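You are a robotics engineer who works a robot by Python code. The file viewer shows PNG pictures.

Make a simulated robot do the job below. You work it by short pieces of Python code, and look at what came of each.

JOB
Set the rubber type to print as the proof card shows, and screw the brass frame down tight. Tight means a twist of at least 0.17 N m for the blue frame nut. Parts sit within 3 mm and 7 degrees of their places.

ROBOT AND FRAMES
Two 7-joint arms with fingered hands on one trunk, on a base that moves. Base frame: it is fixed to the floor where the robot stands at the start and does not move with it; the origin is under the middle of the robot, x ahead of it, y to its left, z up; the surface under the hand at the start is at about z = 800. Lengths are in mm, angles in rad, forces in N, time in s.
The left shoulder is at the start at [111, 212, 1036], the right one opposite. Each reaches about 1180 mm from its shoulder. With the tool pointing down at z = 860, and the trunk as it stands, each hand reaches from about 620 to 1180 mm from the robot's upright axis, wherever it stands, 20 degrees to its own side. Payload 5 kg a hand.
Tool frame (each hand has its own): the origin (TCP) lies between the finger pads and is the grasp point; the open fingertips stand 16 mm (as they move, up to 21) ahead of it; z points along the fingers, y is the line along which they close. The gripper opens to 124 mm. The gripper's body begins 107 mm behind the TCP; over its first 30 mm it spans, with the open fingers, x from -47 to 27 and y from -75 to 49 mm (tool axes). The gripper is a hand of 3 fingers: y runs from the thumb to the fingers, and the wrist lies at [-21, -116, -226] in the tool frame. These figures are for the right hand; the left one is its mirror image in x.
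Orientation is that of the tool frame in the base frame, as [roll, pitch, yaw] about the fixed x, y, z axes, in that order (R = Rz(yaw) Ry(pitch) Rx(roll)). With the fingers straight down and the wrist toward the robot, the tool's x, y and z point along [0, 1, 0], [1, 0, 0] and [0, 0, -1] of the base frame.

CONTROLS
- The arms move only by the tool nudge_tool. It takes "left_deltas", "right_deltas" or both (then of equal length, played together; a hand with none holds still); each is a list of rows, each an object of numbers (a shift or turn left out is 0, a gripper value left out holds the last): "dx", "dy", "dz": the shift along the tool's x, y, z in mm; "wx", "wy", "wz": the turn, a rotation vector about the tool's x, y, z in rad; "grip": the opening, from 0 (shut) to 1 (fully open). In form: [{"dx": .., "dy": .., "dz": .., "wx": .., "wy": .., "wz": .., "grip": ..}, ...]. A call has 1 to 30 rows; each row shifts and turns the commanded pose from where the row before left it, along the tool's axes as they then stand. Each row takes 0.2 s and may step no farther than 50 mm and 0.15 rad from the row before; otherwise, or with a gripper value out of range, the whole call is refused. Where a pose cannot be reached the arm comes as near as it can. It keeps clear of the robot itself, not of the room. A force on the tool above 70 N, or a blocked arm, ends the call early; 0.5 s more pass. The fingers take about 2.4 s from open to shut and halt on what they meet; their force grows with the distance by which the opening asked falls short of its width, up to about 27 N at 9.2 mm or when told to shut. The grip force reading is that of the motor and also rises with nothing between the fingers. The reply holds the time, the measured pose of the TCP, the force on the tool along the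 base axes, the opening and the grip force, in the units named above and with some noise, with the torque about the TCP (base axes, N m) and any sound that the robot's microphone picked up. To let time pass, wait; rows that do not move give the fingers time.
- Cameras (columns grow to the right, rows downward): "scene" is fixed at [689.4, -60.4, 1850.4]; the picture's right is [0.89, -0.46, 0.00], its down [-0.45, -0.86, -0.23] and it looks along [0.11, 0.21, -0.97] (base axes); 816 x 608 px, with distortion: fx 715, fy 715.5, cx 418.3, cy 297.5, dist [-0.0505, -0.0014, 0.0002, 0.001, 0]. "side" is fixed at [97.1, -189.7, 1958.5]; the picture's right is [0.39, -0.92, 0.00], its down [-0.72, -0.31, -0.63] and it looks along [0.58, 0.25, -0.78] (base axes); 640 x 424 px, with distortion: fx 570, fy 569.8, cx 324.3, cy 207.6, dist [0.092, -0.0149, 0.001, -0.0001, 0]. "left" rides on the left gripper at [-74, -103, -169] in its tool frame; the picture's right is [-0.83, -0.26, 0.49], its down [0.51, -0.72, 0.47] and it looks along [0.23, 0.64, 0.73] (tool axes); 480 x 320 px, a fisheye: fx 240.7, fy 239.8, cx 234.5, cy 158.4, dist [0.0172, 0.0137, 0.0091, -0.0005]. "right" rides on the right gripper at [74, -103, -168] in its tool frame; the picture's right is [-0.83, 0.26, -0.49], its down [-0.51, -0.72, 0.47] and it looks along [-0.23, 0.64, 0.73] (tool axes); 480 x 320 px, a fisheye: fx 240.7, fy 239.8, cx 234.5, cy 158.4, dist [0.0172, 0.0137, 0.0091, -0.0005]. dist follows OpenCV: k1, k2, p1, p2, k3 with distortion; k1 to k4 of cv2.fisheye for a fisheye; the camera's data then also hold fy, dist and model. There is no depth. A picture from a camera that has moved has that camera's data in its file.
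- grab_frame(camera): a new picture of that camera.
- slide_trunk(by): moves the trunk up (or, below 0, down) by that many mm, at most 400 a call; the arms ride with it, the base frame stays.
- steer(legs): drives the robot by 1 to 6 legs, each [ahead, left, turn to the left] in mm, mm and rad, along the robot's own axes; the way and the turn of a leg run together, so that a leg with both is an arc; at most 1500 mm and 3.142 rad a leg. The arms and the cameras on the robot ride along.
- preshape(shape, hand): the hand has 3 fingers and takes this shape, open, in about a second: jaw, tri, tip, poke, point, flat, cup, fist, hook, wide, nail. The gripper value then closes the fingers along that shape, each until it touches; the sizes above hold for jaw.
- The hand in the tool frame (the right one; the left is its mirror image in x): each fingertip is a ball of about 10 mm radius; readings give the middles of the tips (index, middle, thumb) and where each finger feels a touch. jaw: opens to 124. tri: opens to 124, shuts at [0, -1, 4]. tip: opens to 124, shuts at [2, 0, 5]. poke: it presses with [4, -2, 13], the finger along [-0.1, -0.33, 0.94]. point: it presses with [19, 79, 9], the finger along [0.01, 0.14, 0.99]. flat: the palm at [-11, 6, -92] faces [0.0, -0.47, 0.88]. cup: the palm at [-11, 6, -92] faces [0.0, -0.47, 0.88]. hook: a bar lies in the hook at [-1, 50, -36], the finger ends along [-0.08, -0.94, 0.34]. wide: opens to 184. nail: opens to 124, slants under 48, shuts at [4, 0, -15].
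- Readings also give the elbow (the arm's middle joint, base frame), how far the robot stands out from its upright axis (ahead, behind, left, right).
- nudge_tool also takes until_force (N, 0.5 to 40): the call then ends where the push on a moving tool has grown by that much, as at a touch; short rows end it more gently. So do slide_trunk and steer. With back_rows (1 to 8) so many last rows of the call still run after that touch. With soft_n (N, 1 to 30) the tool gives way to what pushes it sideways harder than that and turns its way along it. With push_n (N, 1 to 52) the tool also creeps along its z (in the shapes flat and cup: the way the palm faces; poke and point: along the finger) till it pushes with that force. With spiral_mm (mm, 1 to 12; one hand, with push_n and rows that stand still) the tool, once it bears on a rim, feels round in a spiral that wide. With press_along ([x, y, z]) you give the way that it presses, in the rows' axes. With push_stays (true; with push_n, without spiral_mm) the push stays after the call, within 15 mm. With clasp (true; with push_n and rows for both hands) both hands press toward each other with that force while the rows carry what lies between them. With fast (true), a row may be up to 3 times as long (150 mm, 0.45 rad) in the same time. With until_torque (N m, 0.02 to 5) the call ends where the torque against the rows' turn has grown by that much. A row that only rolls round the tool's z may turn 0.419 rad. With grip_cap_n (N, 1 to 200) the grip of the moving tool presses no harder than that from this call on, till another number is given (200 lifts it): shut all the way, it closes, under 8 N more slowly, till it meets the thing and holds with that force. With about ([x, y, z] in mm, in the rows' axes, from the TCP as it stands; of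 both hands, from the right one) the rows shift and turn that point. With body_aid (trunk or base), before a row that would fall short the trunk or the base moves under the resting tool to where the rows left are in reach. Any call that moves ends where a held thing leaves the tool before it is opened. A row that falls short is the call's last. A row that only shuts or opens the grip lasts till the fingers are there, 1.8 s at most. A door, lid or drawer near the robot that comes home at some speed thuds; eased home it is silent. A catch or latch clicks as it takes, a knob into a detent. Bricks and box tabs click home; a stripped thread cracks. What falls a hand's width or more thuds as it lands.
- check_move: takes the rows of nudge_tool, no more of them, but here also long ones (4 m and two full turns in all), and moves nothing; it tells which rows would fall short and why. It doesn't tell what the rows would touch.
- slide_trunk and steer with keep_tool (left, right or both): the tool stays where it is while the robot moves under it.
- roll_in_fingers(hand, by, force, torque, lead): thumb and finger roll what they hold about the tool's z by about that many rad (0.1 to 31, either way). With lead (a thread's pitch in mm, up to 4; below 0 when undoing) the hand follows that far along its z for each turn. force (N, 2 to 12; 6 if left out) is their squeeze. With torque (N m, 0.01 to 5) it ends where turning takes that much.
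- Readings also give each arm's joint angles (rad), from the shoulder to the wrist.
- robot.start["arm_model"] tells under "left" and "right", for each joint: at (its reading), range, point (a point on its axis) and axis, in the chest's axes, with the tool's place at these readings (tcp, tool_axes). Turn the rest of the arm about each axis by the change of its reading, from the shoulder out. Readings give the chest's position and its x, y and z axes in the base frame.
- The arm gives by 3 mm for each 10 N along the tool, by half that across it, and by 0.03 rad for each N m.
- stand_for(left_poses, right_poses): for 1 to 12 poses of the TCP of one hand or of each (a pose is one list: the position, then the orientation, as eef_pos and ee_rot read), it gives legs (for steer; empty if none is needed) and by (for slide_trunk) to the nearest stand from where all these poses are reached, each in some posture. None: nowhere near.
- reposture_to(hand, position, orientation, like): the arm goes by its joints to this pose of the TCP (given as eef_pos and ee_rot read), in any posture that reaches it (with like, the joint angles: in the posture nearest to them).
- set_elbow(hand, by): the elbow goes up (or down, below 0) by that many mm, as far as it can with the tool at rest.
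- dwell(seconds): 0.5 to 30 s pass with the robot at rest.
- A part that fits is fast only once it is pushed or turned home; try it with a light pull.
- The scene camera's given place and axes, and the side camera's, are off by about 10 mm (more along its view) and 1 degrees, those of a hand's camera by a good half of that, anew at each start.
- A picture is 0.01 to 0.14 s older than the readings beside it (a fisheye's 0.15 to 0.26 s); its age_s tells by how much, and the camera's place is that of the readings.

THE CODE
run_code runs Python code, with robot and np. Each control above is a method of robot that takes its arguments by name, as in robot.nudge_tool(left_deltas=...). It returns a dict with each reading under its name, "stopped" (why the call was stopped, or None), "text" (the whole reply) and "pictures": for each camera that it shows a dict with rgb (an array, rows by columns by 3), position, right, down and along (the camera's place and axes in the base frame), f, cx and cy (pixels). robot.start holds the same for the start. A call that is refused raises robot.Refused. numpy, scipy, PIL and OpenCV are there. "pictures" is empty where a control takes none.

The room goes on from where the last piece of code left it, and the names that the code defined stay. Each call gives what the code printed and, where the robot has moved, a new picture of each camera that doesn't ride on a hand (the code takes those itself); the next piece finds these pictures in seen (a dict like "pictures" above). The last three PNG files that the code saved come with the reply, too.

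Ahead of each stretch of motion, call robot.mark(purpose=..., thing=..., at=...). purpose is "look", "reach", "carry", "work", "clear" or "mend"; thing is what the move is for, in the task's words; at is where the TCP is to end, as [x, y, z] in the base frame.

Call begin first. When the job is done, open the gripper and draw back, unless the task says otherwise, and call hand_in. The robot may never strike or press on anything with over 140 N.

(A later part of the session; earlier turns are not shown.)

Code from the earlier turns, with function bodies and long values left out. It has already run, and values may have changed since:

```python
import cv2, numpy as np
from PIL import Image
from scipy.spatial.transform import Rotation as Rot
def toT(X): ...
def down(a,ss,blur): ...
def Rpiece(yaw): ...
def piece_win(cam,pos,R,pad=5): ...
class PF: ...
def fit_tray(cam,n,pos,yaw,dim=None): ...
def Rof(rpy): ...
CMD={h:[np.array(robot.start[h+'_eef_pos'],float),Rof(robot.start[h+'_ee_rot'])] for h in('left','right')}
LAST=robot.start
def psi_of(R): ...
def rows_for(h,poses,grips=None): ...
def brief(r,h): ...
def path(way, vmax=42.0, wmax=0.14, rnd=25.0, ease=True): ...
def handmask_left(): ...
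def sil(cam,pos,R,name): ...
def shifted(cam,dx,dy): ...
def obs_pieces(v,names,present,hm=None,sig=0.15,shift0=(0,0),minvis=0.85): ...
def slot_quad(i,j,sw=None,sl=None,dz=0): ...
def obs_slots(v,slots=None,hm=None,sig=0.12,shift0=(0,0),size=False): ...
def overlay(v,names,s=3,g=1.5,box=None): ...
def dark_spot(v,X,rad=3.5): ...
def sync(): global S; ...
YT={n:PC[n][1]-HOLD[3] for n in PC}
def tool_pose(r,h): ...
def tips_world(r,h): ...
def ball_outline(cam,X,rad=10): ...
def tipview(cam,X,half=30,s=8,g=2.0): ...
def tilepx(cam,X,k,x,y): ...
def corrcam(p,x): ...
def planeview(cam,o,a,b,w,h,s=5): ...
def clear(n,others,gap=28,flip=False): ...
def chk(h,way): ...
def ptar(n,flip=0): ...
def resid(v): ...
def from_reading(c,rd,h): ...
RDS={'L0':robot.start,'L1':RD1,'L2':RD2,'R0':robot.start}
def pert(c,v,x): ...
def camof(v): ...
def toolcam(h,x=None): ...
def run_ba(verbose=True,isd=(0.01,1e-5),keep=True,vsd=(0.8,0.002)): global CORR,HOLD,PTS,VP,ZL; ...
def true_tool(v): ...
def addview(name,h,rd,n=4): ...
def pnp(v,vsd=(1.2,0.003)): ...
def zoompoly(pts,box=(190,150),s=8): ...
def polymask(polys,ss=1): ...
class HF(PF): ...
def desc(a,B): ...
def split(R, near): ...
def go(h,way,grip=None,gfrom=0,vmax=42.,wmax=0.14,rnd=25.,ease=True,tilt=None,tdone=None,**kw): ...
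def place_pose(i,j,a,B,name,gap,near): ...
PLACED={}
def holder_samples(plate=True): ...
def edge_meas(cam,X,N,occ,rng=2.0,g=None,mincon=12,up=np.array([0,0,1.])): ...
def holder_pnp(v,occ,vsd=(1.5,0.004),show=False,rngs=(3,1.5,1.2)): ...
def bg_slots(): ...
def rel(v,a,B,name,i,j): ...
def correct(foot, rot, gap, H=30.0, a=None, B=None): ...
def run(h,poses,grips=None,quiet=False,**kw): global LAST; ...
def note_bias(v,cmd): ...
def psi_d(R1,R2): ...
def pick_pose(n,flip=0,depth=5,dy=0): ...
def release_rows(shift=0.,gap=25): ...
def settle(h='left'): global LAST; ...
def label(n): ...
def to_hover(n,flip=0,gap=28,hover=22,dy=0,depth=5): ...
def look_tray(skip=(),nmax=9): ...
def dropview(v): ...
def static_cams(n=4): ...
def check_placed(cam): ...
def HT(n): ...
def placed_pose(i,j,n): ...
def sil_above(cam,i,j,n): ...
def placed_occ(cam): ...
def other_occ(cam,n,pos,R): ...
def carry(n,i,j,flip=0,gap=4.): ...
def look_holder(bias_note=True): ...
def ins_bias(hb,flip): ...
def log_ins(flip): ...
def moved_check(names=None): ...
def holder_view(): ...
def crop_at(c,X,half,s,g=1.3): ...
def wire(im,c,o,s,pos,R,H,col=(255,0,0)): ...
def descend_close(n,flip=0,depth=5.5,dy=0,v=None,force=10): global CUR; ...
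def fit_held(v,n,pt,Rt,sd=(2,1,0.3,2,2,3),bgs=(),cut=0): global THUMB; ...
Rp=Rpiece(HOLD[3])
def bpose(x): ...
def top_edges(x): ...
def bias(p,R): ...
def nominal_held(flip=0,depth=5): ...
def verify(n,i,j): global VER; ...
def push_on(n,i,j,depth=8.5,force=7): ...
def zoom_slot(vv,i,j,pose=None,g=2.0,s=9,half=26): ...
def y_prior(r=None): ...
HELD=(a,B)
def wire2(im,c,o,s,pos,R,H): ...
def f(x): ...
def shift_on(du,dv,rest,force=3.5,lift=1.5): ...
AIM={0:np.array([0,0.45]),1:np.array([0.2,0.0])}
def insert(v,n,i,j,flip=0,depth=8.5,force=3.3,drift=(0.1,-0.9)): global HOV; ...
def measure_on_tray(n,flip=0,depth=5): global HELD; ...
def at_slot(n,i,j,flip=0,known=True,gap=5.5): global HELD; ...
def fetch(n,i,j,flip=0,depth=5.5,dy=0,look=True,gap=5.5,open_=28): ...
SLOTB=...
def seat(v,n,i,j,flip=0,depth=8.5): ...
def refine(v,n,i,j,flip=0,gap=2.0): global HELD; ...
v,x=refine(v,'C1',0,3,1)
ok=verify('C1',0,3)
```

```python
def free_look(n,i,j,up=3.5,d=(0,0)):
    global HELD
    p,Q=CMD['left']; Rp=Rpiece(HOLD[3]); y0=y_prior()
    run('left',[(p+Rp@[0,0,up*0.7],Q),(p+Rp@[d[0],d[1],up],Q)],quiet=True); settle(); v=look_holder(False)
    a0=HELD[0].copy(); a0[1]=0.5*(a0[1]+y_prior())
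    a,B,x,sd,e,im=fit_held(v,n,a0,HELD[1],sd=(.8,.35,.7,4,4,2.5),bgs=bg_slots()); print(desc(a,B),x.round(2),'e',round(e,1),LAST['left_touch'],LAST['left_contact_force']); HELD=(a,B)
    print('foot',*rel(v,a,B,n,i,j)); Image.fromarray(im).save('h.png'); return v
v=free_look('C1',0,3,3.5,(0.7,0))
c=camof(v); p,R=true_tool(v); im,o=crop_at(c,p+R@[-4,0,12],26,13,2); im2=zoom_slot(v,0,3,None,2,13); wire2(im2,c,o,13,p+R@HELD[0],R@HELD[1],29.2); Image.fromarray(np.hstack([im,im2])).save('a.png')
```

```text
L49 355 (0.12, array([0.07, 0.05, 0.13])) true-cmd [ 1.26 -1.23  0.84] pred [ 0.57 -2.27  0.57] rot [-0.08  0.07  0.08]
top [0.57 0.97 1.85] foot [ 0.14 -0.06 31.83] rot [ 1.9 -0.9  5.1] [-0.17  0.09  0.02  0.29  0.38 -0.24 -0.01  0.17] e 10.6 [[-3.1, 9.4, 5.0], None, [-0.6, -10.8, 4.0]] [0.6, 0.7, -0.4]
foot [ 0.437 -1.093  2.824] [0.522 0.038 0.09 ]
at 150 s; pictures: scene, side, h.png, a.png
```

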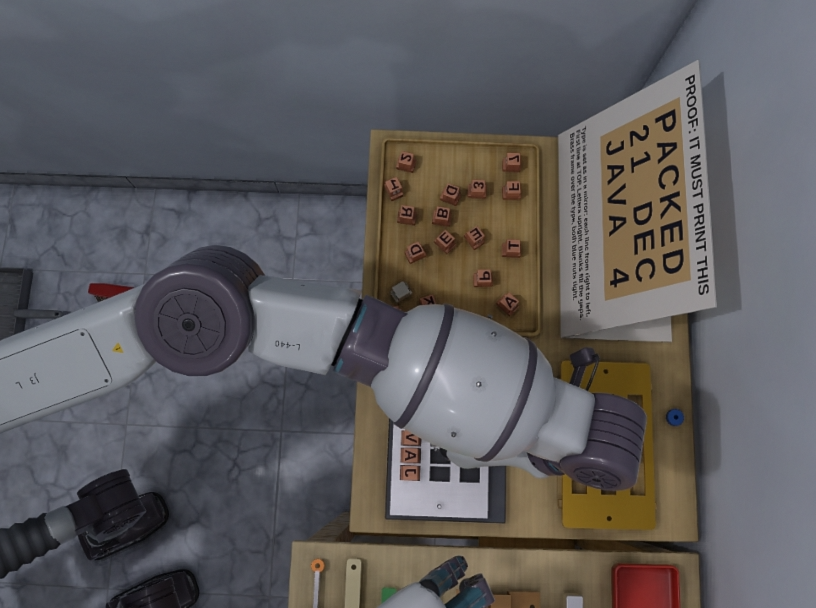

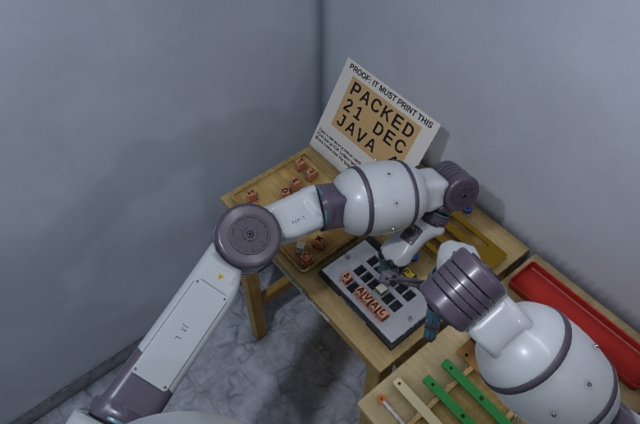

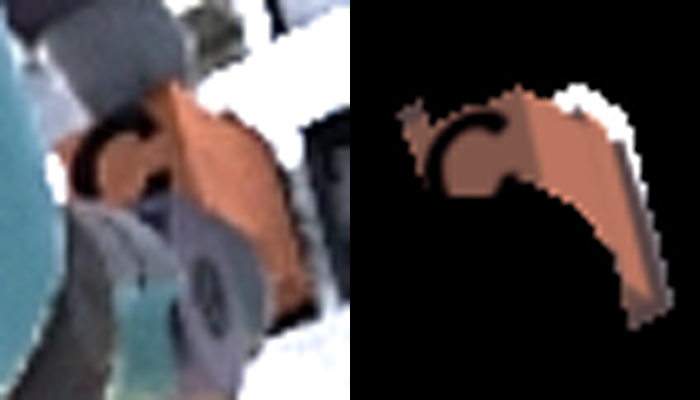

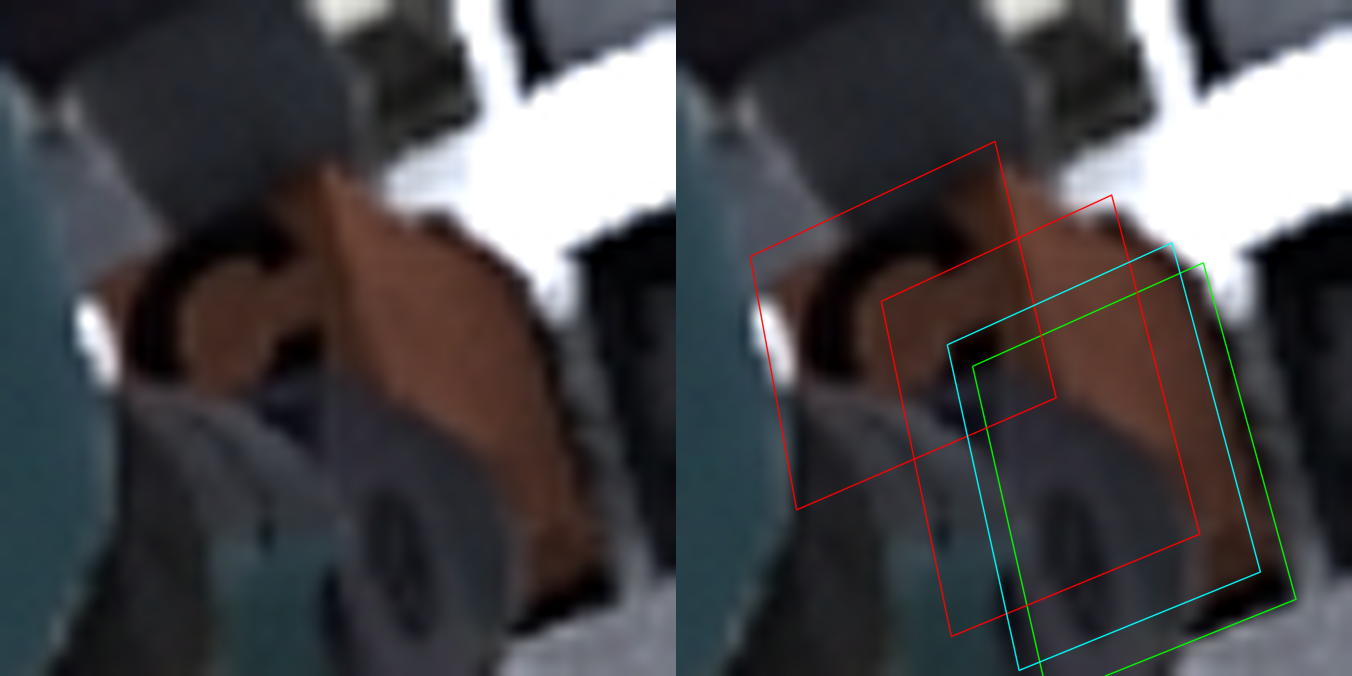

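```python
_HF0=HF
class HF(_HF0):
    def __init__(s,cam,name,pos,R,bgs=()):
        _HF0.__init__(s,cam,name,pos,R,bgs)
        s.M=np.eye(3) if name[0]=='b' else np.array([[.12,.12,.12],[1.3,-1.3,0],[1.0,0,-1.0]])
        k=90/max(np.percentile(s.y[:,0]-(0 if name[0]=='b' else s.y[:,2]),80)*(1 if name[0]=='b' else 1.7),1); s.M=s.M*k
    def res(s,pos,R,dim=None,show=False):
        r=_HF0.res(s,pos,R,dim,show)
        return r if show else (r.reshape(-1,3)@s.M.T).ravel()
def show_fit(v,a,B,i,j,g=2,name='a.png'):
    c=camof(v); p,R=true_tool(v); im,o=crop_at(c,p+R@[-4,0,12],26,11,g); im2=zoom_slot(v,i,j,None,g,11); wire2(im2,c,o,11,p+R@a,R@B,29.2); Image.fromarray(np.hstack([im,im2])).save(name)
for z0 in(2,4,6):
    a,B,x,sd,e,im=fit_held(v,'C1',np.array([0.5,0.8,z0]),HELD[1],sd=(1.5,.4,2,5,5,3),bgs=bg_slots()); print(desc(a,B),x.round(2),sd.round(2),'e',round(e,1),rel(v,a,B,'C1',0,3))
show_fit(v,a,B,0,3); Image.fromarray(im).save('h.png')
for vv,n,ij,fl in(('L12','A2',(2,2),0),('L23','A3',(2,4),1),('L32','4',(2,0),0),('L36','4',(2,0),0),('L40','V',(2,3),0)):
    keep=dict(PLACED); PLACED.pop(ij,None)
    a_,B_=nominal_held(fl); a_[1]=y_prior(RDS[vv])
    a_,B_,x,sd,e,_=fit_held(vv,n,a_,B_,sd=(1.5,.35,1.5,3,3,3),bgs=bg_slots()); print(vv,n,desc(a_,B_),x[6:].round(1),'e',round(e,1),rel(vv,a_,B_,n,*ij)); PLACED.update(keep)
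```

```text
top [1.23 1.15 3.39] foot [ 0.28  0.26 33.36] rot [ 1.6 -1.9  3.9] [ 0.73  0.35  1.39 -0.23 -0.98 -1.21  0.02 -0.36] [0.42 0.34 0.8  1.18 0.88 0.94 0.34 0.39] e 8.6 (array([ 0.625, -1.435,  1.299]), array([0.184, 1.025, 1.264]))
top [1.47 1.15 4.01] foot [ 0.25  0.51 33.98] rot [ 1.2 -2.4  3.5] [ 0.97  0.35  0.01 -0.69 -1.49 -1.57  0.07 -0.56] [0.39 0.32 0.74 1.08 0.87 0.9  0.34 0.34] e 8.2 (array([ 0.626, -1.703,  0.685]), array([-0.324,  1.506,  1.608]))
top [1.59 1.29 4.36] foot [ 0.4   0.75 34.33] rot [ 1.  -2.3  3.6] [ 1.09  0.49 -1.64 -0.9  -1.43 -1.47  0.09 -0.59] [0.4  0.32 0.79 1.12 0.87 0.91 0.34 0.36] e 8.2 (array([ 0.807, -1.936,  0.342]), array([-0.522,  1.423,  1.504]))
L12 A2 top [-0.4   2.22  0.92] foot [-1.14  0.98 30.89] rot [ 2.3 -1.5  4.4] [0.4 0.3] e 5.5 (array([0.102, 0.082, 5.824]), array([-0.914, -2.342, -0.58 ]))
L23 A3 top [-0.38  2.43  0.59] foot [-0.44  2.04 30.59] rot [ 0.7 -0.2  3.9] [-0.1 -0.2] e 7.3 (array([ 0.293, -0.256,  1.797]), array([ 0.251, -0.047,  0.099]))
L32 4 top [-0.82  0.68  0.46] foot [-0.68  0.6  30.46] rot [0.2 0.3 3.5] [-0.2  0.4] e 6.0 (array([-1.604,  0.302,  1.727]), array([0.661, 1.282, 0.896]))
L36 4 top [-1.23 -0.08 -2.18] foot [-0.19 -1.04 27.78] rot [1.9 1.9 4.6] [-0.2  0.9] e 6.0 (array([ 0.4  , -0.783,  6.358]), array([-1.667,  1.788, -0.256]))
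L40 V top [-1.18  0.36 -0.98] foot [-1.81 -0.04 29.01] rot [ 0.7 -1.2  3.5] [0.6 0.6] e 6.5 (array([ 0.066, -1.475,  6.444]), array([-0.529, -1.417,  0.978]))
at 150 s; pictures: a.png, h.png
```

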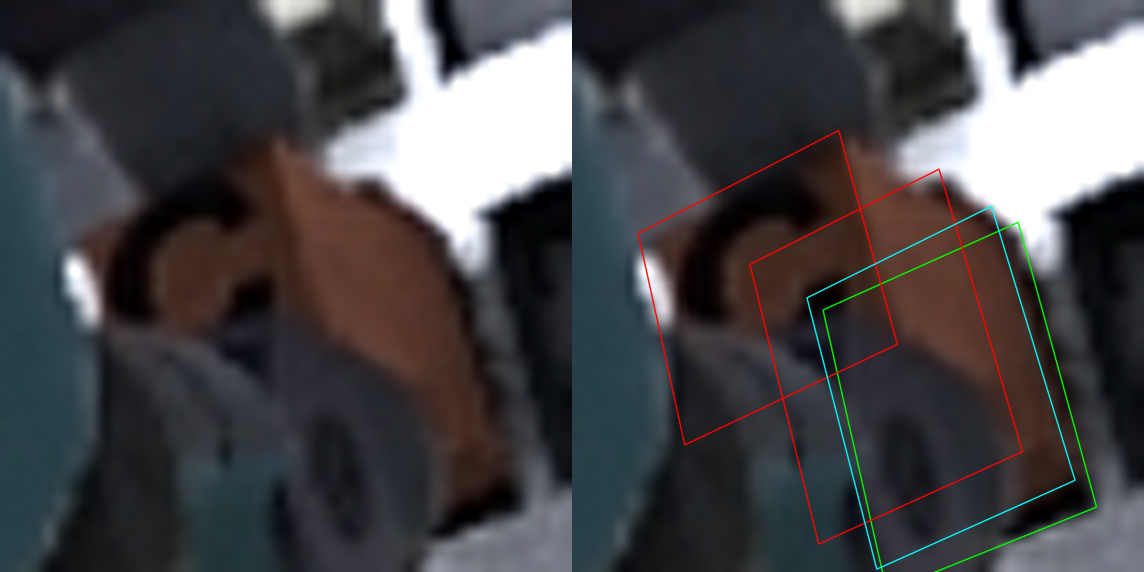

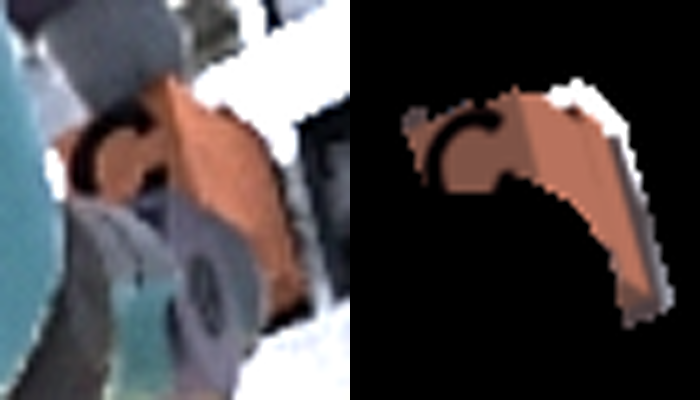

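```python
a,B,x,sd,e,im=fit_held(v,'C1',np.array([0.8,0.8,3.5]),HELD[1],sd=(1.5,.3,.5,5,5,3),bgs=bg_slots()); HELD=(a,B); foot,rot=rel(v,a,B,'C1',0,3); print(desc(a,B),foot,rot)
p,Q=CMD['left']; d=np.array([1.15,-0.5])-foot[:2]
ps=[(p+Rp@np.r_[d*k,dz],Q) for k,dz in((1.1,0.4),(1.1,0),(1,-1.2),(1,-2.4),(1,-3.6),(1,-4.8),(0.9,-6.3),(0.8,-8),(0.8,-foot[2]-8.5))]
r=run('left',ps,until_force=4.5); ok=verify('C1',0,3); print(ok); Image.fromarray(zoom_slot(VER[0],0,3,None,2,13)).save('a.png')
```

```text
top [1.37 0.96 3.58] foot [ 0.12  0.2  33.55] rot [ 1.4 -2.4  3.3] [ 0.466 -1.39   1.111] [-0.09   1.574  1.844]
left t=152.6 pos [792.7 -76.9 847.1] rot [ 3.118 -0.011 -1.963] F [1.0, 1.3, 0.1] T [0.03, -0.01, 0.02] gap 16.6 gf 9.5 stop None err [-0.1 -0.1  0.8]
L50 350 (0.12, array([0.07, 0.04, 0.13])) true-cmd [ 0.45 -1.41  2.07] pred [ 0.57 -2.28  0.57] rot [-0.1   0.02  0.04]
in hand [ 0.5  0.   1.7  0.6 -0.5  0.2] e 10.2 foot [ 1.5 -1.3 -7.3] [ 1.8 -1.  -9. ] [0.5 2.1 1.6] F [-1.6  0.3  0.1]
True
at 153 s; pictures: scene, side, v.png, a.png
```

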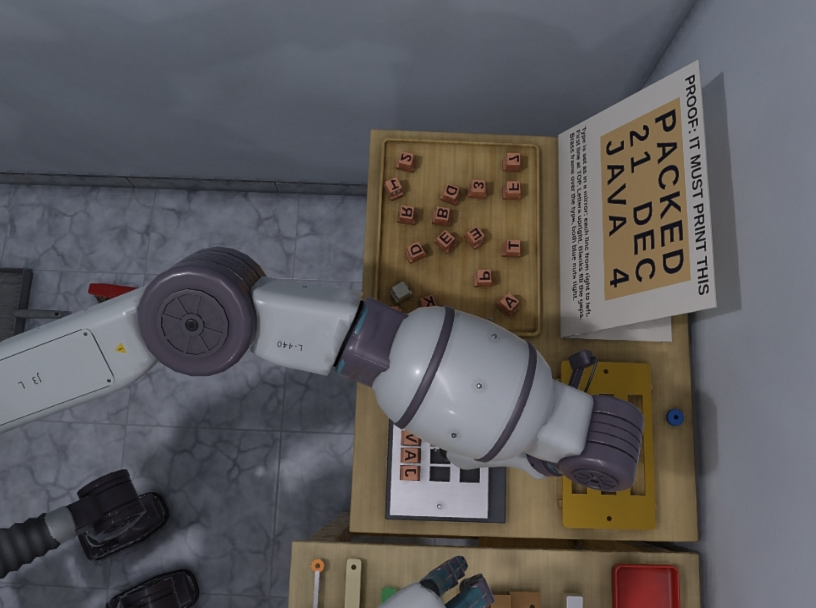

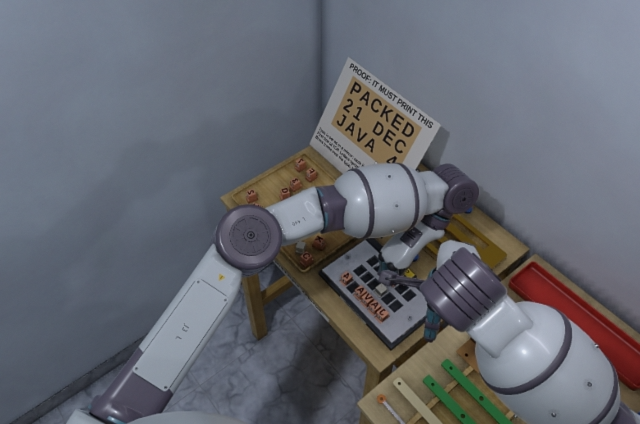

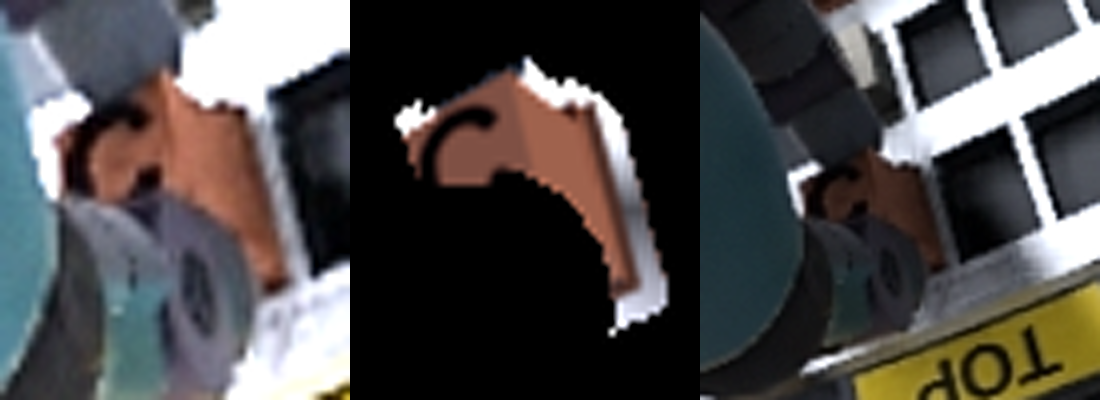

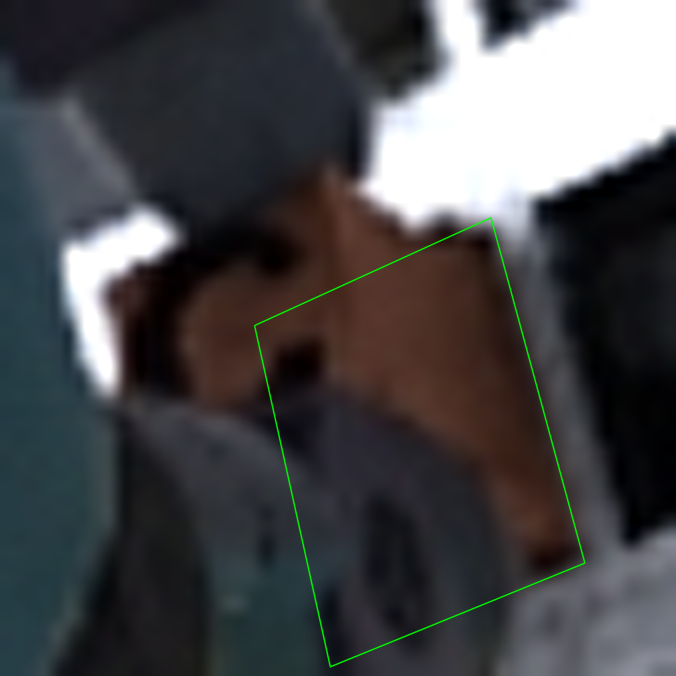

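```python
p,Q=CMD['left']; r=run('left',[(p+Rp@[-0.3*k,0.15*k,-1.5*k],Q) for k in(1,2)],until_force=5)
release_rows(-0.8,25); PLACED[0,3]='C1'
YT['C2']=YT['C2']-2*np.pi if YT['C2']>0 else YT['C2']
def at_slot(n,i,j,flip=0,known=True,gap=5.5):
    global HELD
    y0=y_prior()
    if carry(n,i,j,flip,gap=gap) is None: return None
    settle(); v=look_holder(); a0=HELD[0].copy(); a0[1]+=0.7*(y_prior()-y0)
    if known: a0[2]+=0.2
    a,B,x,sd,e,im=fit_held(v,n,a0,HELD[1],sd=(.7,.3,.35,2,2,1.5) if known else (2,.3,.7,2,2,2),bgs=bg_slots()); print(desc(a,B),x.round(2),'e',round(e,1),LAST['left_fingertips'],LAST['left_touch']); HELD=(a,B)
    print('foot',*rel(v,a,B,n,i,j)); show_fit(v,a,B,i,j); return v
v=fetch('C2',1,0,look=True)
```

```text
left t=153.3 pos [792.6 -76.  843. ] rot [ 3.117 -0.015 -1.963] F [0.6, -0.5, 1.4] T [0.01, 0.02, -0.01] gap 16.6 gf 10.1 stop None err [-0.7  0.4 -0.3]
moved? {'A1': np.float64(0.93), 'K': np.float64(0.2), 'C2': np.float64(0.19), 'b2': np.float64(0.93)}
left t=157.2 pos [772.7 133.1 856.2] rot [ 3.137 -0.004 -1.886] F [0.5, -0.2, -0.3] T [0.0, 0.03, 0.03] gap 28.1 gf 0.1 stop None err [-0.  -2.2  1.1]
elbow [[-252. -380. 1183.]]
L51 pnp (6, np.float64(0.10637904526481815)) true-cmd [ 0.99 -3.16  0.79] pred [-0.48 -1.33 -0.41] rot [-0.09  0.23 -0.05]
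left t=160.6 pos [771.8 135.3 832.1] rot [ 3.139 -0.004 -1.886] F [-0.2, 0.6, -0.1] T [0.06, 0.02, -0.03] gap 16.2 gf 10.3 stop None err [ 0.2 -1.4  1.1]
[[-1.5, 16.4, 5.2], [13.4, -4.3, -59.7], [0.4, -18.9, 4.1]] [[-2.3, 9.0, 4.2], None, [-1.0, -11.2, 3.5]]
L52 pnp (5, np.float64(0.106964492528061)) true-cmd [-0.06 -3.85  0.92] pred [ 0.27 -2.27  0.19] rot [-0.12  0.41 -0.07]
before top [-2.23  0.81 -1.13] foot [-2.36  0.62 28.87] rot [ 0.3 -0.3  3.4] 
now top [-1.67  0.17 -1.09] foot [-1.09 -0.28 28.91] rot [0.9 1.1 3.7] e 5.6 yprior 0.6499999999999999
left t=166.3 pos [790.3   5.4 855.7] rot [3.131 0.022 1.152] F [-0.2, -0.7, -0.9] T [-0.01, 0.0, 0.01] gap 14.0 gf 9.9 stop None err [-1.3 -0.9  0.5]
L53 475 (0.11, array([0.06, 0.04, 0.09])) true-cmd [-1.8  -0.01  0.34] pred [-0.92  0.86  1.32] rot [-0.13  0.37 -0.  ]
top [-2.31  0.51 -0.7 ] foot [-1.7  -0.09 29.29] rot [1.2 1.1 4.1] [-0.64  0.24  0.19  0.31  0.06  0.39  0.17  0.33] e 6.1 [[-2.0, 17.1, 4.6], [13.3, -2.6, -71.7], [-1.6, -19.3, 3.5]] [[-2.2, 10.4, 4.9], None, [-1.9, -9.7, 3.3]]
foot [ 1.927 -0.285  4.166] [-0.574 -0.248 -0.394]
at 167 s; pictures: scene, side, t.png, a.png
```

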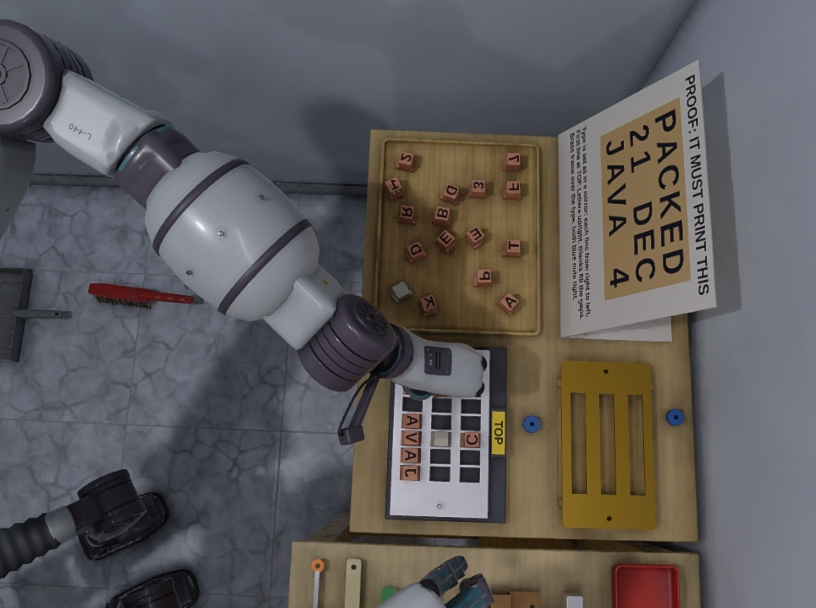

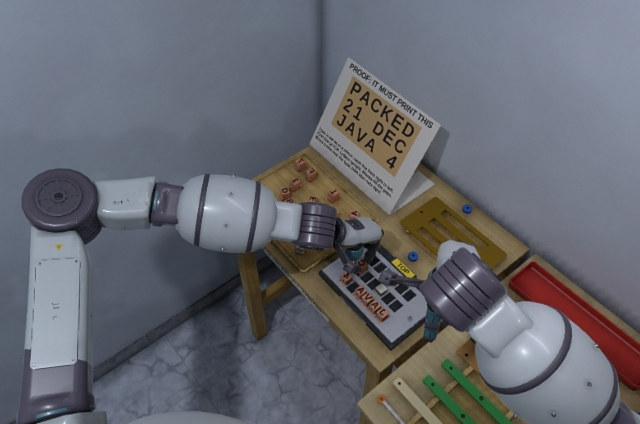

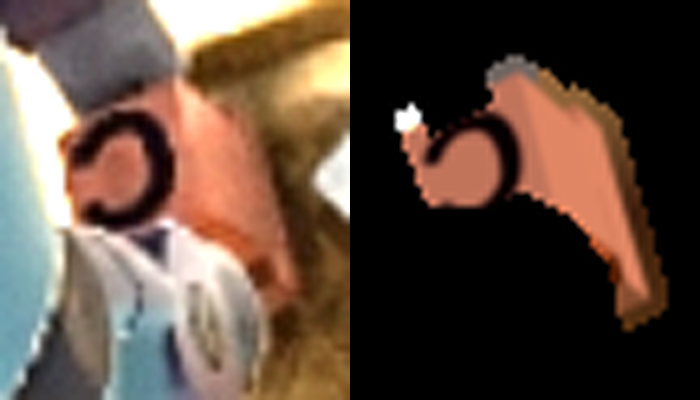

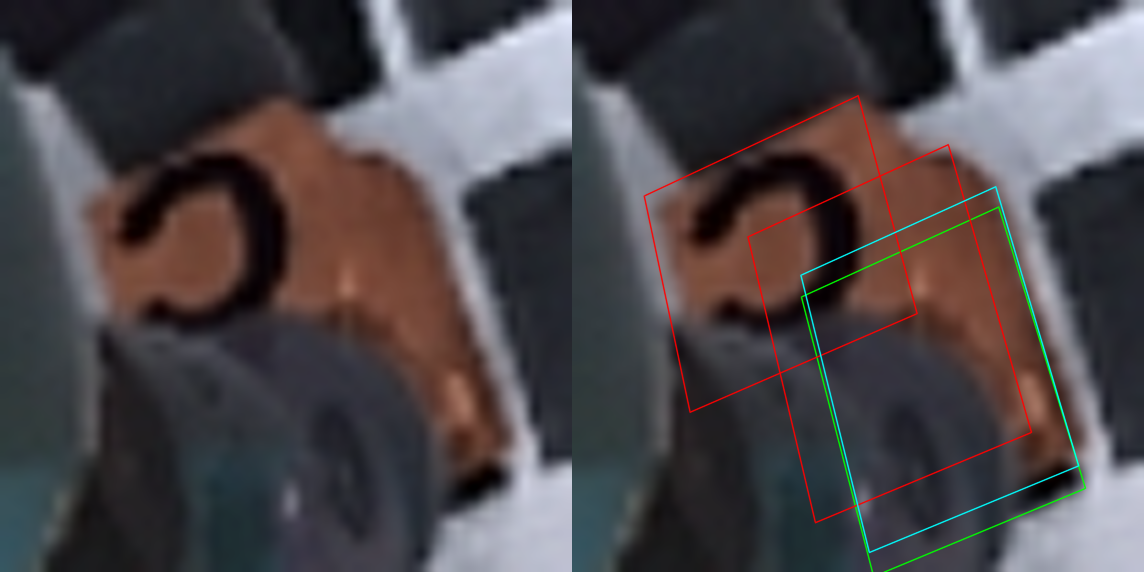

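```python
def shift_on(du,dv,rest,force=3.5,lift=2.5):
    p,Q=CMD['left']; Rp=Rpiece(HOLD[3]); off=np.array([du,dv]); n_=max(2,int(rest/1.4)+1)
    ps=[(p+Rp@np.r_[off*0.3,lift],Q),(p+Rp@np.r_[off*1.1,lift],Q),(p+Rp@np.r_[off*1.1,lift*0.4],Q)]+[(p+Rp@np.r_[off,-rest*k/n_],Q) for k in range(0,n_+1)]
    return run('left',ps,until_force=force)
def seat(v,n,i,j,flip=0,depth=7.8):
    hb=(true_tool(v)[0]-CMD['left'][0])[:2]; w=0.55
    pred=w*(hb+[0.3,-0.6])+(1-w)*np.mean(SLOTB[flip][-6:],0)
    r=insert(v,n,i,j,flip,depth=depth,drift=pred-hb,force=5); ok=verify(n,i,j)
    s=(true_tool(VER[0])[0]-CMD['left'][0])[:2]-0.12*np.array(LAST['left_contact_force'][:2]); SLOTB[flip].append(s); print('hover',hb.round(2),'pred',pred.round(2),'got',s.round(2))
    for k in range(2):
        vv,foot,f2,F=VER
        if ok or np.abs(foot[:2]).max()>3 or not r['stopped']: break
        d=-(foot[:2]-AIM[flip])*0.9+0.35*F[:2]; m=np.linalg.norm(d)
        d*=np.clip(m,0.7,2.0)/max(m,1e-6); print('shift',d.round(2))
        r=shift_on(d[0],d[1],max(1.5,depth+foot[2]),force=5,lift=float(np.clip(-foot[2]+0.5,2.0,3.5))); ok=verify(n,i,j)
    print('seated',ok,LAST['left_touch']); return ok
ok=seat(v,'C2',1,0)
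```

```text
left t=168.9 pos [790.4   7.2 843.1] rot [3.122 0.014 1.151] F [-0.1, 1.6, 0.8] T [0.01, 0.03, -0.01] gap 14.3 gf 9.8 stop None err [-1.7 -1.1 -0.1]
L54 479 (0.11, array([0.05, 0.03, 0.08])) true-cmd [-0.66 -0.08  1.76] pred [-1.11  0.67  1.1 ] rot [ 0.14  0.06 -0.28]
in hand [ 0.5  0.6  0.9  0.4 -0.6 -0.2] e 6.0 foot [-0.8  0.5 -6.4] [-1.   1.  -7.2] [-0.3 -0.3 -0.2] F [-1.4 -0.8  0.8]
hover [-1.8  -0.01] pred [-1.14 -0.19] got [-0.65 -0.27]
seated True [[-2.2, 10.0, 5.7], None, [-1.2, -9.6, 4.7]]
at 169 s; pictures: scene, side, v.png
```

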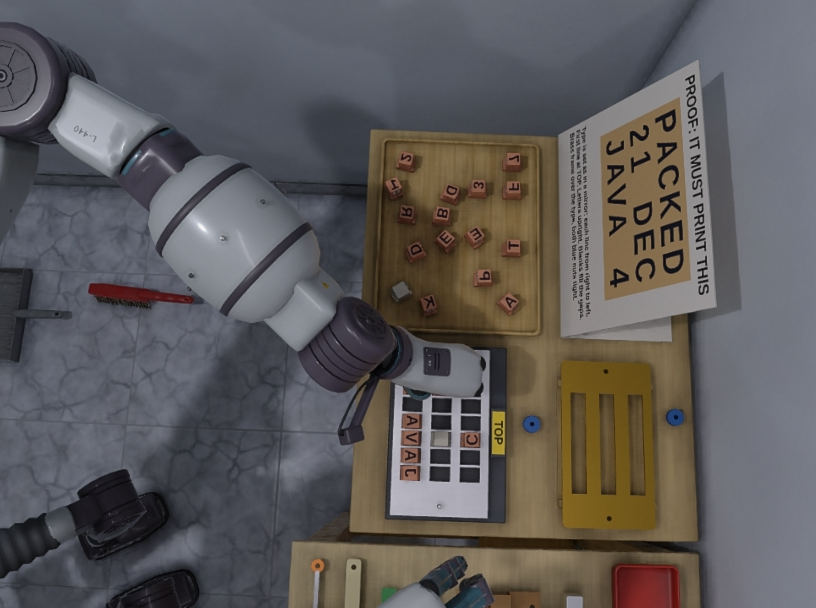

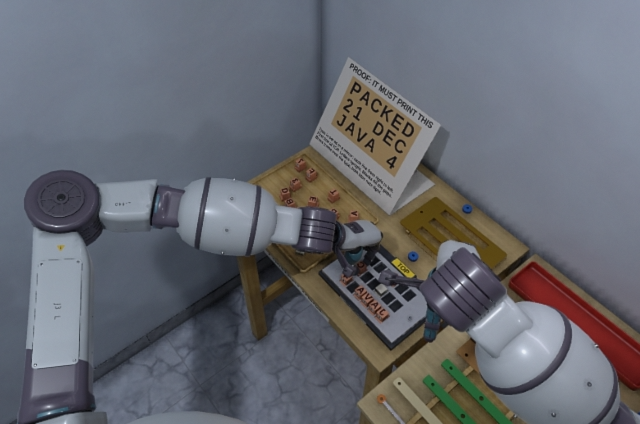

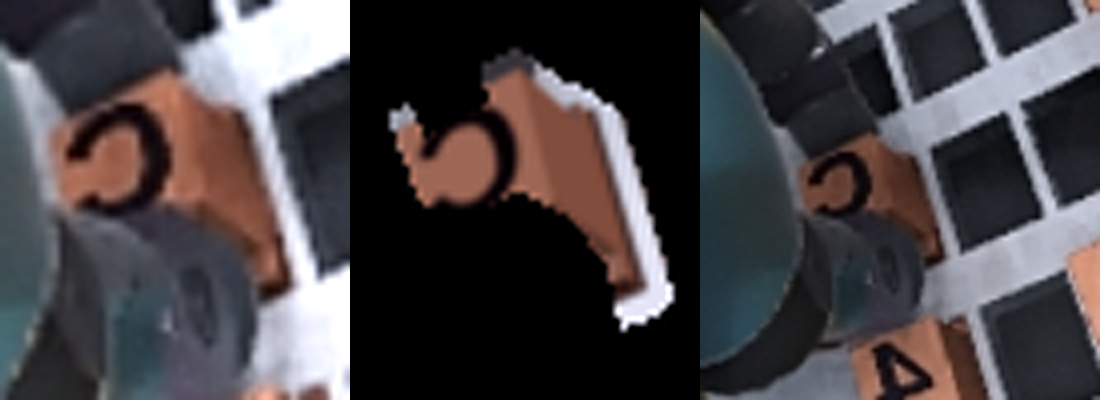

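```python
def fetch(n,i,j,flip=0,depth=5.5,dy=0,look=True,gap=5.5,open_=28,force=10):
    if to_hover(n,flip,gap=open_,dy=dy,depth=depth) is None: return None
    print('elbow',toT(np.array(LAST['left_elbow'])).round(0)); v=None
    if look:
        settle(); c=robot.grab_frame(camera='left')['pictures']['left']['rgb'].astype(float)
        if (c[...,0]-c[...,2])[150:300,260:450].mean()>5:
            v=look_tray()
            if np.linalg.norm(true_tool(v)[0]-CMD['left'][0])>5.5: dropview(v); v=None
            else: note_bias(v,CMD['left'])
        holder_view()
    if not descend_close(n,flip,depth,dy,v,force): return None
    k=measure_on_tray(n,flip,depth)
    return at_slot(n,i,j,flip,k is not None,gap)
print('moved?',moved_check())
r=release_rows(1.5,24); print(brief(r,'left'),r.get('left_touch')); PLACED[1,0]='C2'
v=fetch('b2',2,1,depth=5.0,force=8,gap=7)
```

```text
moved? {'D2': np.float64(0.92), 'K': np.float64(0.95), 'E2': np.float64(0.93), 'b2': np.float64(0.93), 'R': np.float64(0.91), '1': np.float64(0.94)}
left t=169.8 pos [791.5   4.9 842.5] rot [3.122 0.014 1.151] F [-0.2, 0.7, -0.1] T [-0.03, -0.01, 0.01] gap 16.3 gf 0.1 stop None None
left t=172.1 pos [799.2 162.  855. ] rot [-3.138 -0.001  1.728] F [0.6, 0.6, -0.4] T [0.03, -0.04, -0.04] gap 29.0 gf 0.0 stop None err [-0.  -1.4 -0.1]
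elbow [[-366. -548. 1159.]]
L55 pnp (3, np.float64(0.014444105071386718)) true-cmd [-0.11 -2.07 -0.04] pred [-1.92 -0.35 -0.6 ] rot [-0.02  0.19 -0.18]
left t=175.5 pos [797.9 164.7 827.3] rot [-3.138 -0.001  1.728] F [0.2, 0.5, 0.1] T [0.0, 0.01, -0.02] gap 19.1 gf 7.3 stop None err [ 0.1 -0.1  0.9]
[[-1.6, 20.0, 4.4], [13.3, -4.1, -58.9], [-0.2, -17.2, 2.7]] [[-2.0, 12.1, 4.9], None, [-0.8, -7.9, 3.2]]
L56 pnp (3, np.float64(0.027300628392875406)) true-cmd [-0.87 -1.14  1.78] pred [-1.   -1.22 -0.33] rot [-0.05  0.13 -0.16]
before top [-1.64  1.52  0.93] foot [-1.63  1.59 30.93] rot [-0.1  0.   3.3] 
now top [-2.16  2.69  0.97] foot [-1.13  2.26 30.95] rot [0.9 1.9 3.3] e 6.1 yprior 3.3000000000000003
left t=177.8 pos [740.6   4.5 849.8] rot [3.129 0.032 1.145] F [-0.5, 0.5, -0.4] T [-0.02, 0.02, 0.0] gap 17.2 gf 8.1 stop None err [-0.7 -1.8 -3.4]
L57 353 (0.12, array([0.1 , 0.06, 0.15])) true-cmd [-1.71 -0.92 -2.56] pred [-1.08  0.72  1.08] rot [ 0.07  0.01 -0.08]
top [-1.9   2.5   0.92] foot [-1.55  2.46 30.92] rot [0.1 0.7 3.4] [ 0.25  0.34 -0.25 -0.71 -1.3   0.11  0.    0.  ] e 7.4 [[-2.1, 18.5, 4.2], [12.3, -3.5, -71.0], [-0.2, -17.2, 2.7]] [[-1.8, 12.1, 4.9], None, [-0.7, -8.6, 3.8]]
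foot [2.021 0.317 3.402] [ 0.75  -1.2   -0.178]
at 178 s; pictures: scene, side, hv.png, t.png, a.png
```

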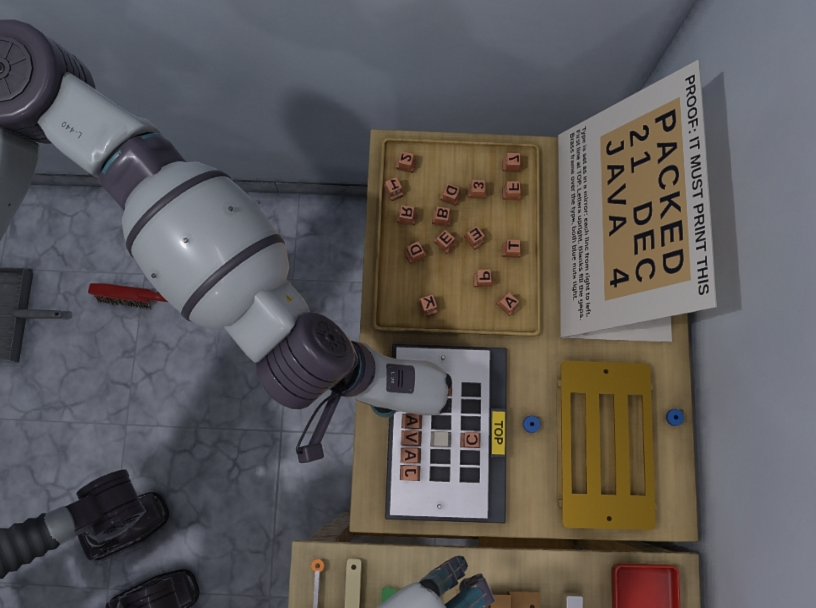

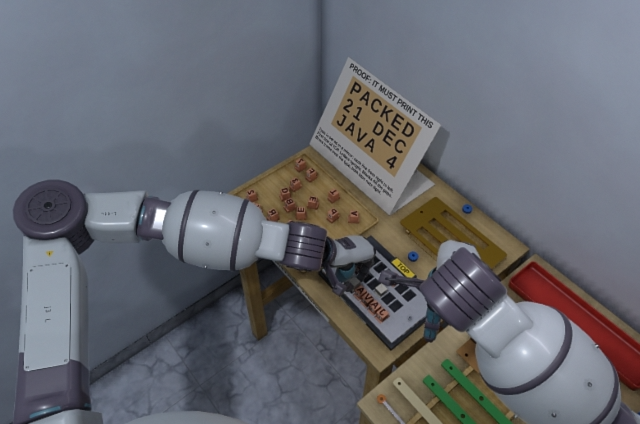

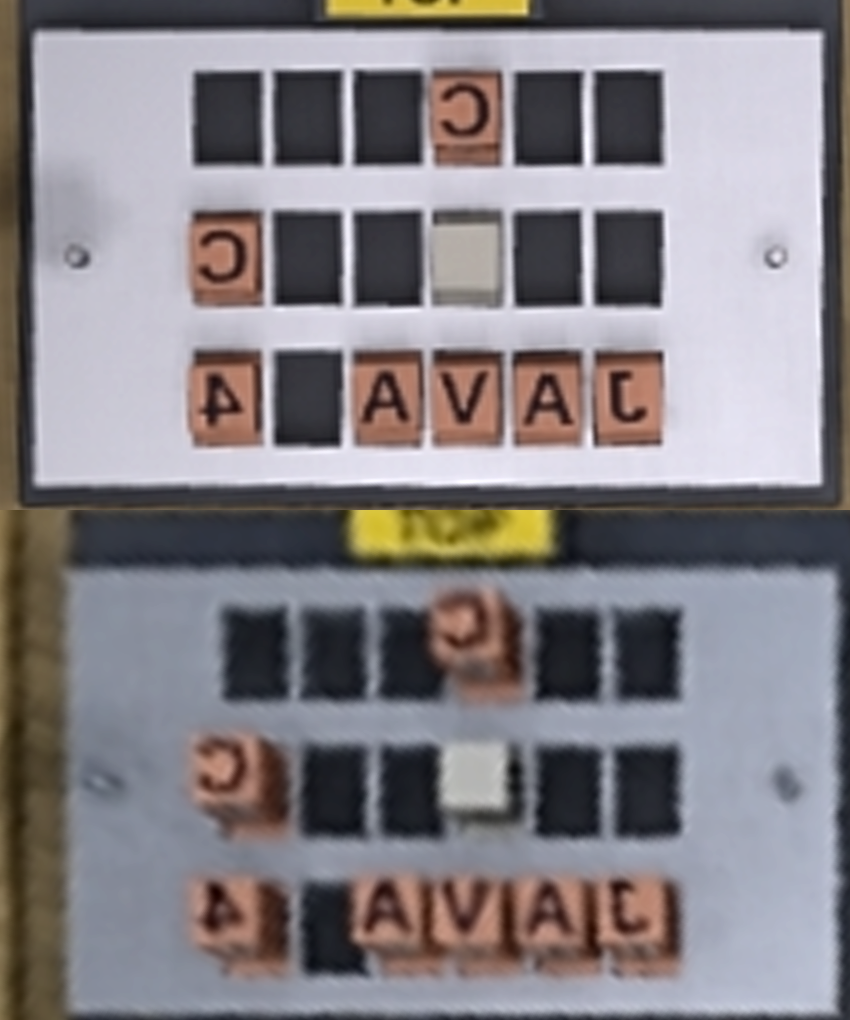

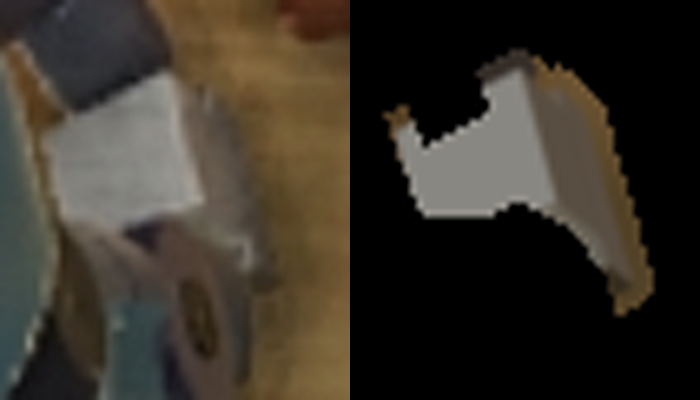

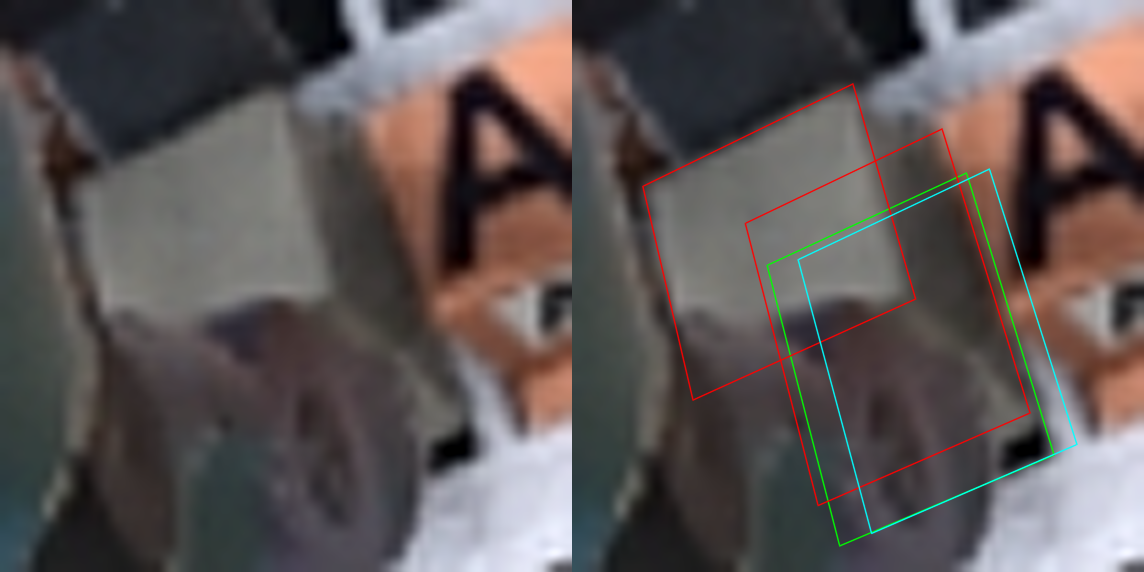

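```python
ok=seat(v,'b2',2,1,depth=7.3)
```

```text
left t=180.4 pos [741.    7.1 839.6] rot [3.138 0.024 1.145] F [0.0, -0.2, 0.6] T [0.0, 0.03, 0.04] gap 17.2 gf 8.2 stop None err [-0.6 -0.6 -1.5]
L58 347 (0.11, array([0.09, 0.06, 0.14])) true-cmd [-0.89 -0.23  2.24] pred [-1.15  0.5   0.62] rot [-0.28  0.15 -0.21]
in hand [ 0.3  0.3 -0.   1.4 -0.5 -0.1] e 7.5 foot [-0.6  0.1 -3.9] [-0.7 -0.2 -3.9] [-1.1 -1.3 -0.1] F [0.2 0.1 0.6]
hover [-1.71 -0.92] pred [-1.12 -0.7 ] got [-0.89 -0.2 ]
seated False [[-1.8, 11.9, 4.8], None, [-1.6, -7.3, 4.6]]
at 180 s; pictures: scene, side, v.png
```

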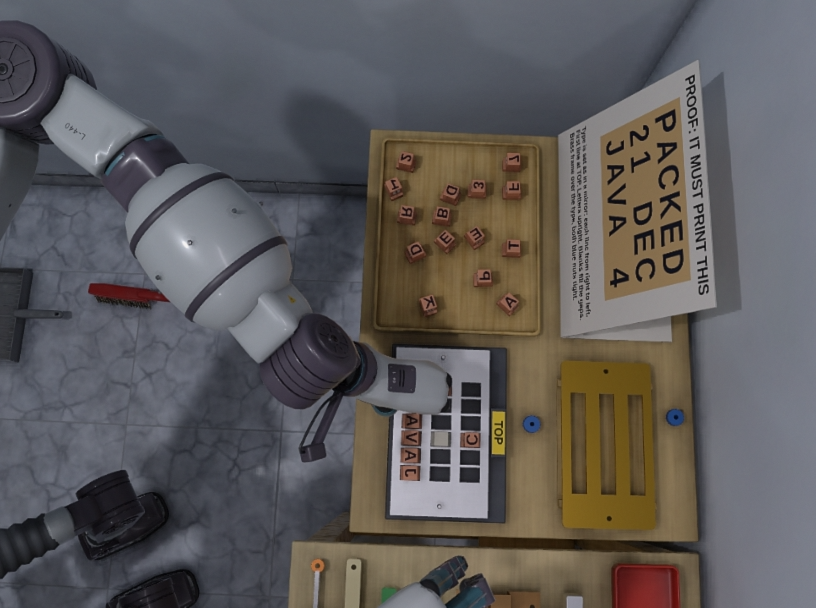

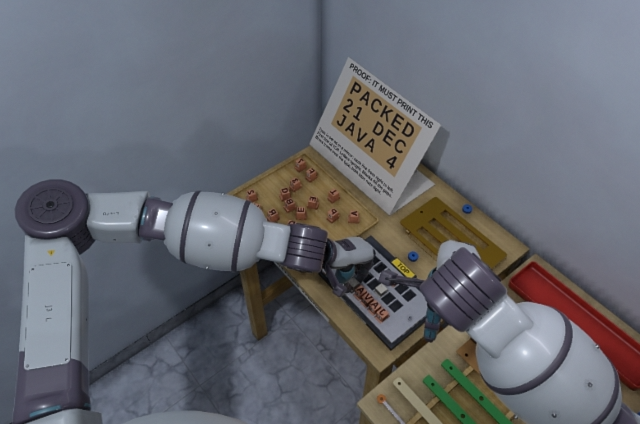

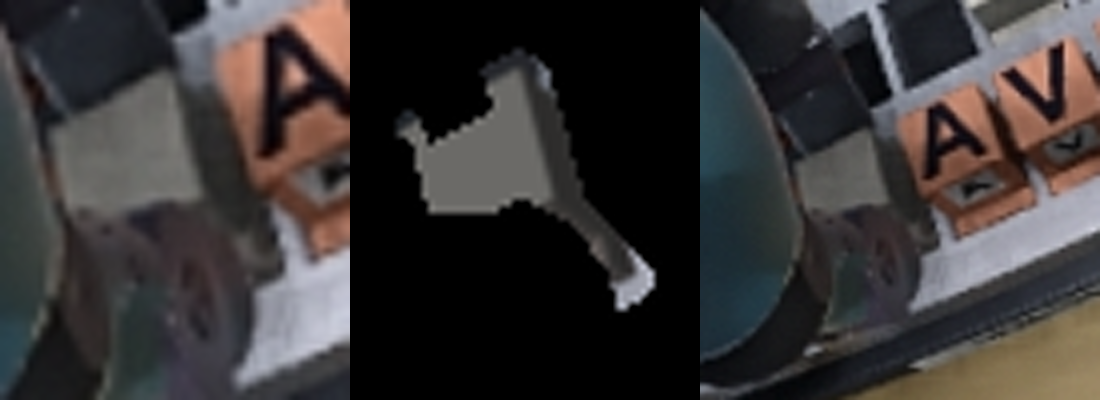

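```python
settle(); ok=verify('b2',2,1); print(ok)
if VER[1][2]<-5.3:
    CUR='blank'; release_rows(0,25); PLACED[2,1]='b2'
    v=fetch('E2',1,1,dy=0.8,open_=28)
```

```text
L59 337 (0.11, array([0.09, 0.06, 0.14])) true-cmd [-0.88 -0.25  0.53] pred [-1.15  0.5   0.62] rot [-0.29  0.2  -0.23]
in hand [ 0.3  0.2 -0.1  1.4 -1.2 -0. ] e 7.7 foot [-0.6  0.1 -5.6] [-0.4 -0.3 -5.6] [-1.1 -2.1 -0.2] F [ 0.6 -0.5  0.4]
False
left t=185.2 pos [893.1 203.4 851.3] rot [3.141 0.001 0.4  ] F [0.0, -0.5, 0.1] T [0.0, -0.04, -0.02] gap 28.1 gf 0.1 stop None err [-0.5 -1.7 -3.8]
elbow [[-370. -518. 1065.]]
L60 pnp (4, np.float64(0.05673869798443773)) true-cmd [-0.39 -1.64 -2.86] pred [ 0.16 -0.14 -0.54] rot [-0.23 -0.01 -0.23]
left t=188.9 pos [894.7 205.1 833. ] rot [3.14  0.003 0.398] F [-0.2, 0.0, -0.6] T [-0.01, -0.01, 0.02] gap 18.0 gf 10.0 stop None err [ 0.7 -1.2 -1. ]
[[-3.0, 18.6, 5.0], [13.4, -3.9, -65.9], [-0.5, -17.5, 2.9]] [[-1.9, 10.6, 5.2], None, [-0.4, -9.0, 3.5]]
L61 pnp (4, np.float64(0.04194439158622903)) true-cmd [ 0.68 -1.44 -0.1 ] pred [-0.09 -0.82 -1.59] rot [-0.17 -0.   -0.23]
before top [-1.82 -0.09  0.76] foot [-1.79 -0.17 30.75] rot [0.2 0.1 3.3] 
now top [-1.18  2.23  0.79] foot [-0.89  1.42 30.78] rot [1.6 0.5 5. ] e 4.3 yprior 2.4500000000000006
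left t=191.4 pos [779.  -16.2 856.1] rot [3.12  0.007 1.17 ] F [-0.5, -0.1, -0.8] T [0.02, 0.01, 0.02] gap 18.0 gf 9.5 stop None err [ 0.4 -2.  -1.3]
L62 376 (0.11, array([0.06, 0.05, 0.08])) true-cmd [-0.21 -0.84 -0.33] pred [-1.21  0.55  0.89] rot [ 0.28  0.06 -0.23]
top [-1.61  1.15  1.75] foot [-1.46 -0.45 31.71] rot [3.1 0.1 4.8] [-0.43 -0.52  0.76  1.51 -0.27 -0.18  0.27 -0.41] e 8.2 [[-2.1, 17.0, 4.7], [13.5, -3.8, -71.4], [-0.5, -17.5, 2.9]] [[-2.0, 9.1, 5.3], None, [-0.5, -10.3, 3.8]]
foot [ 1.39  -0.371  3.314] [-1.666 -0.182 -0.07 ]
at 192 s; pictures: scene, side, hv.png, t.png, a.png
```

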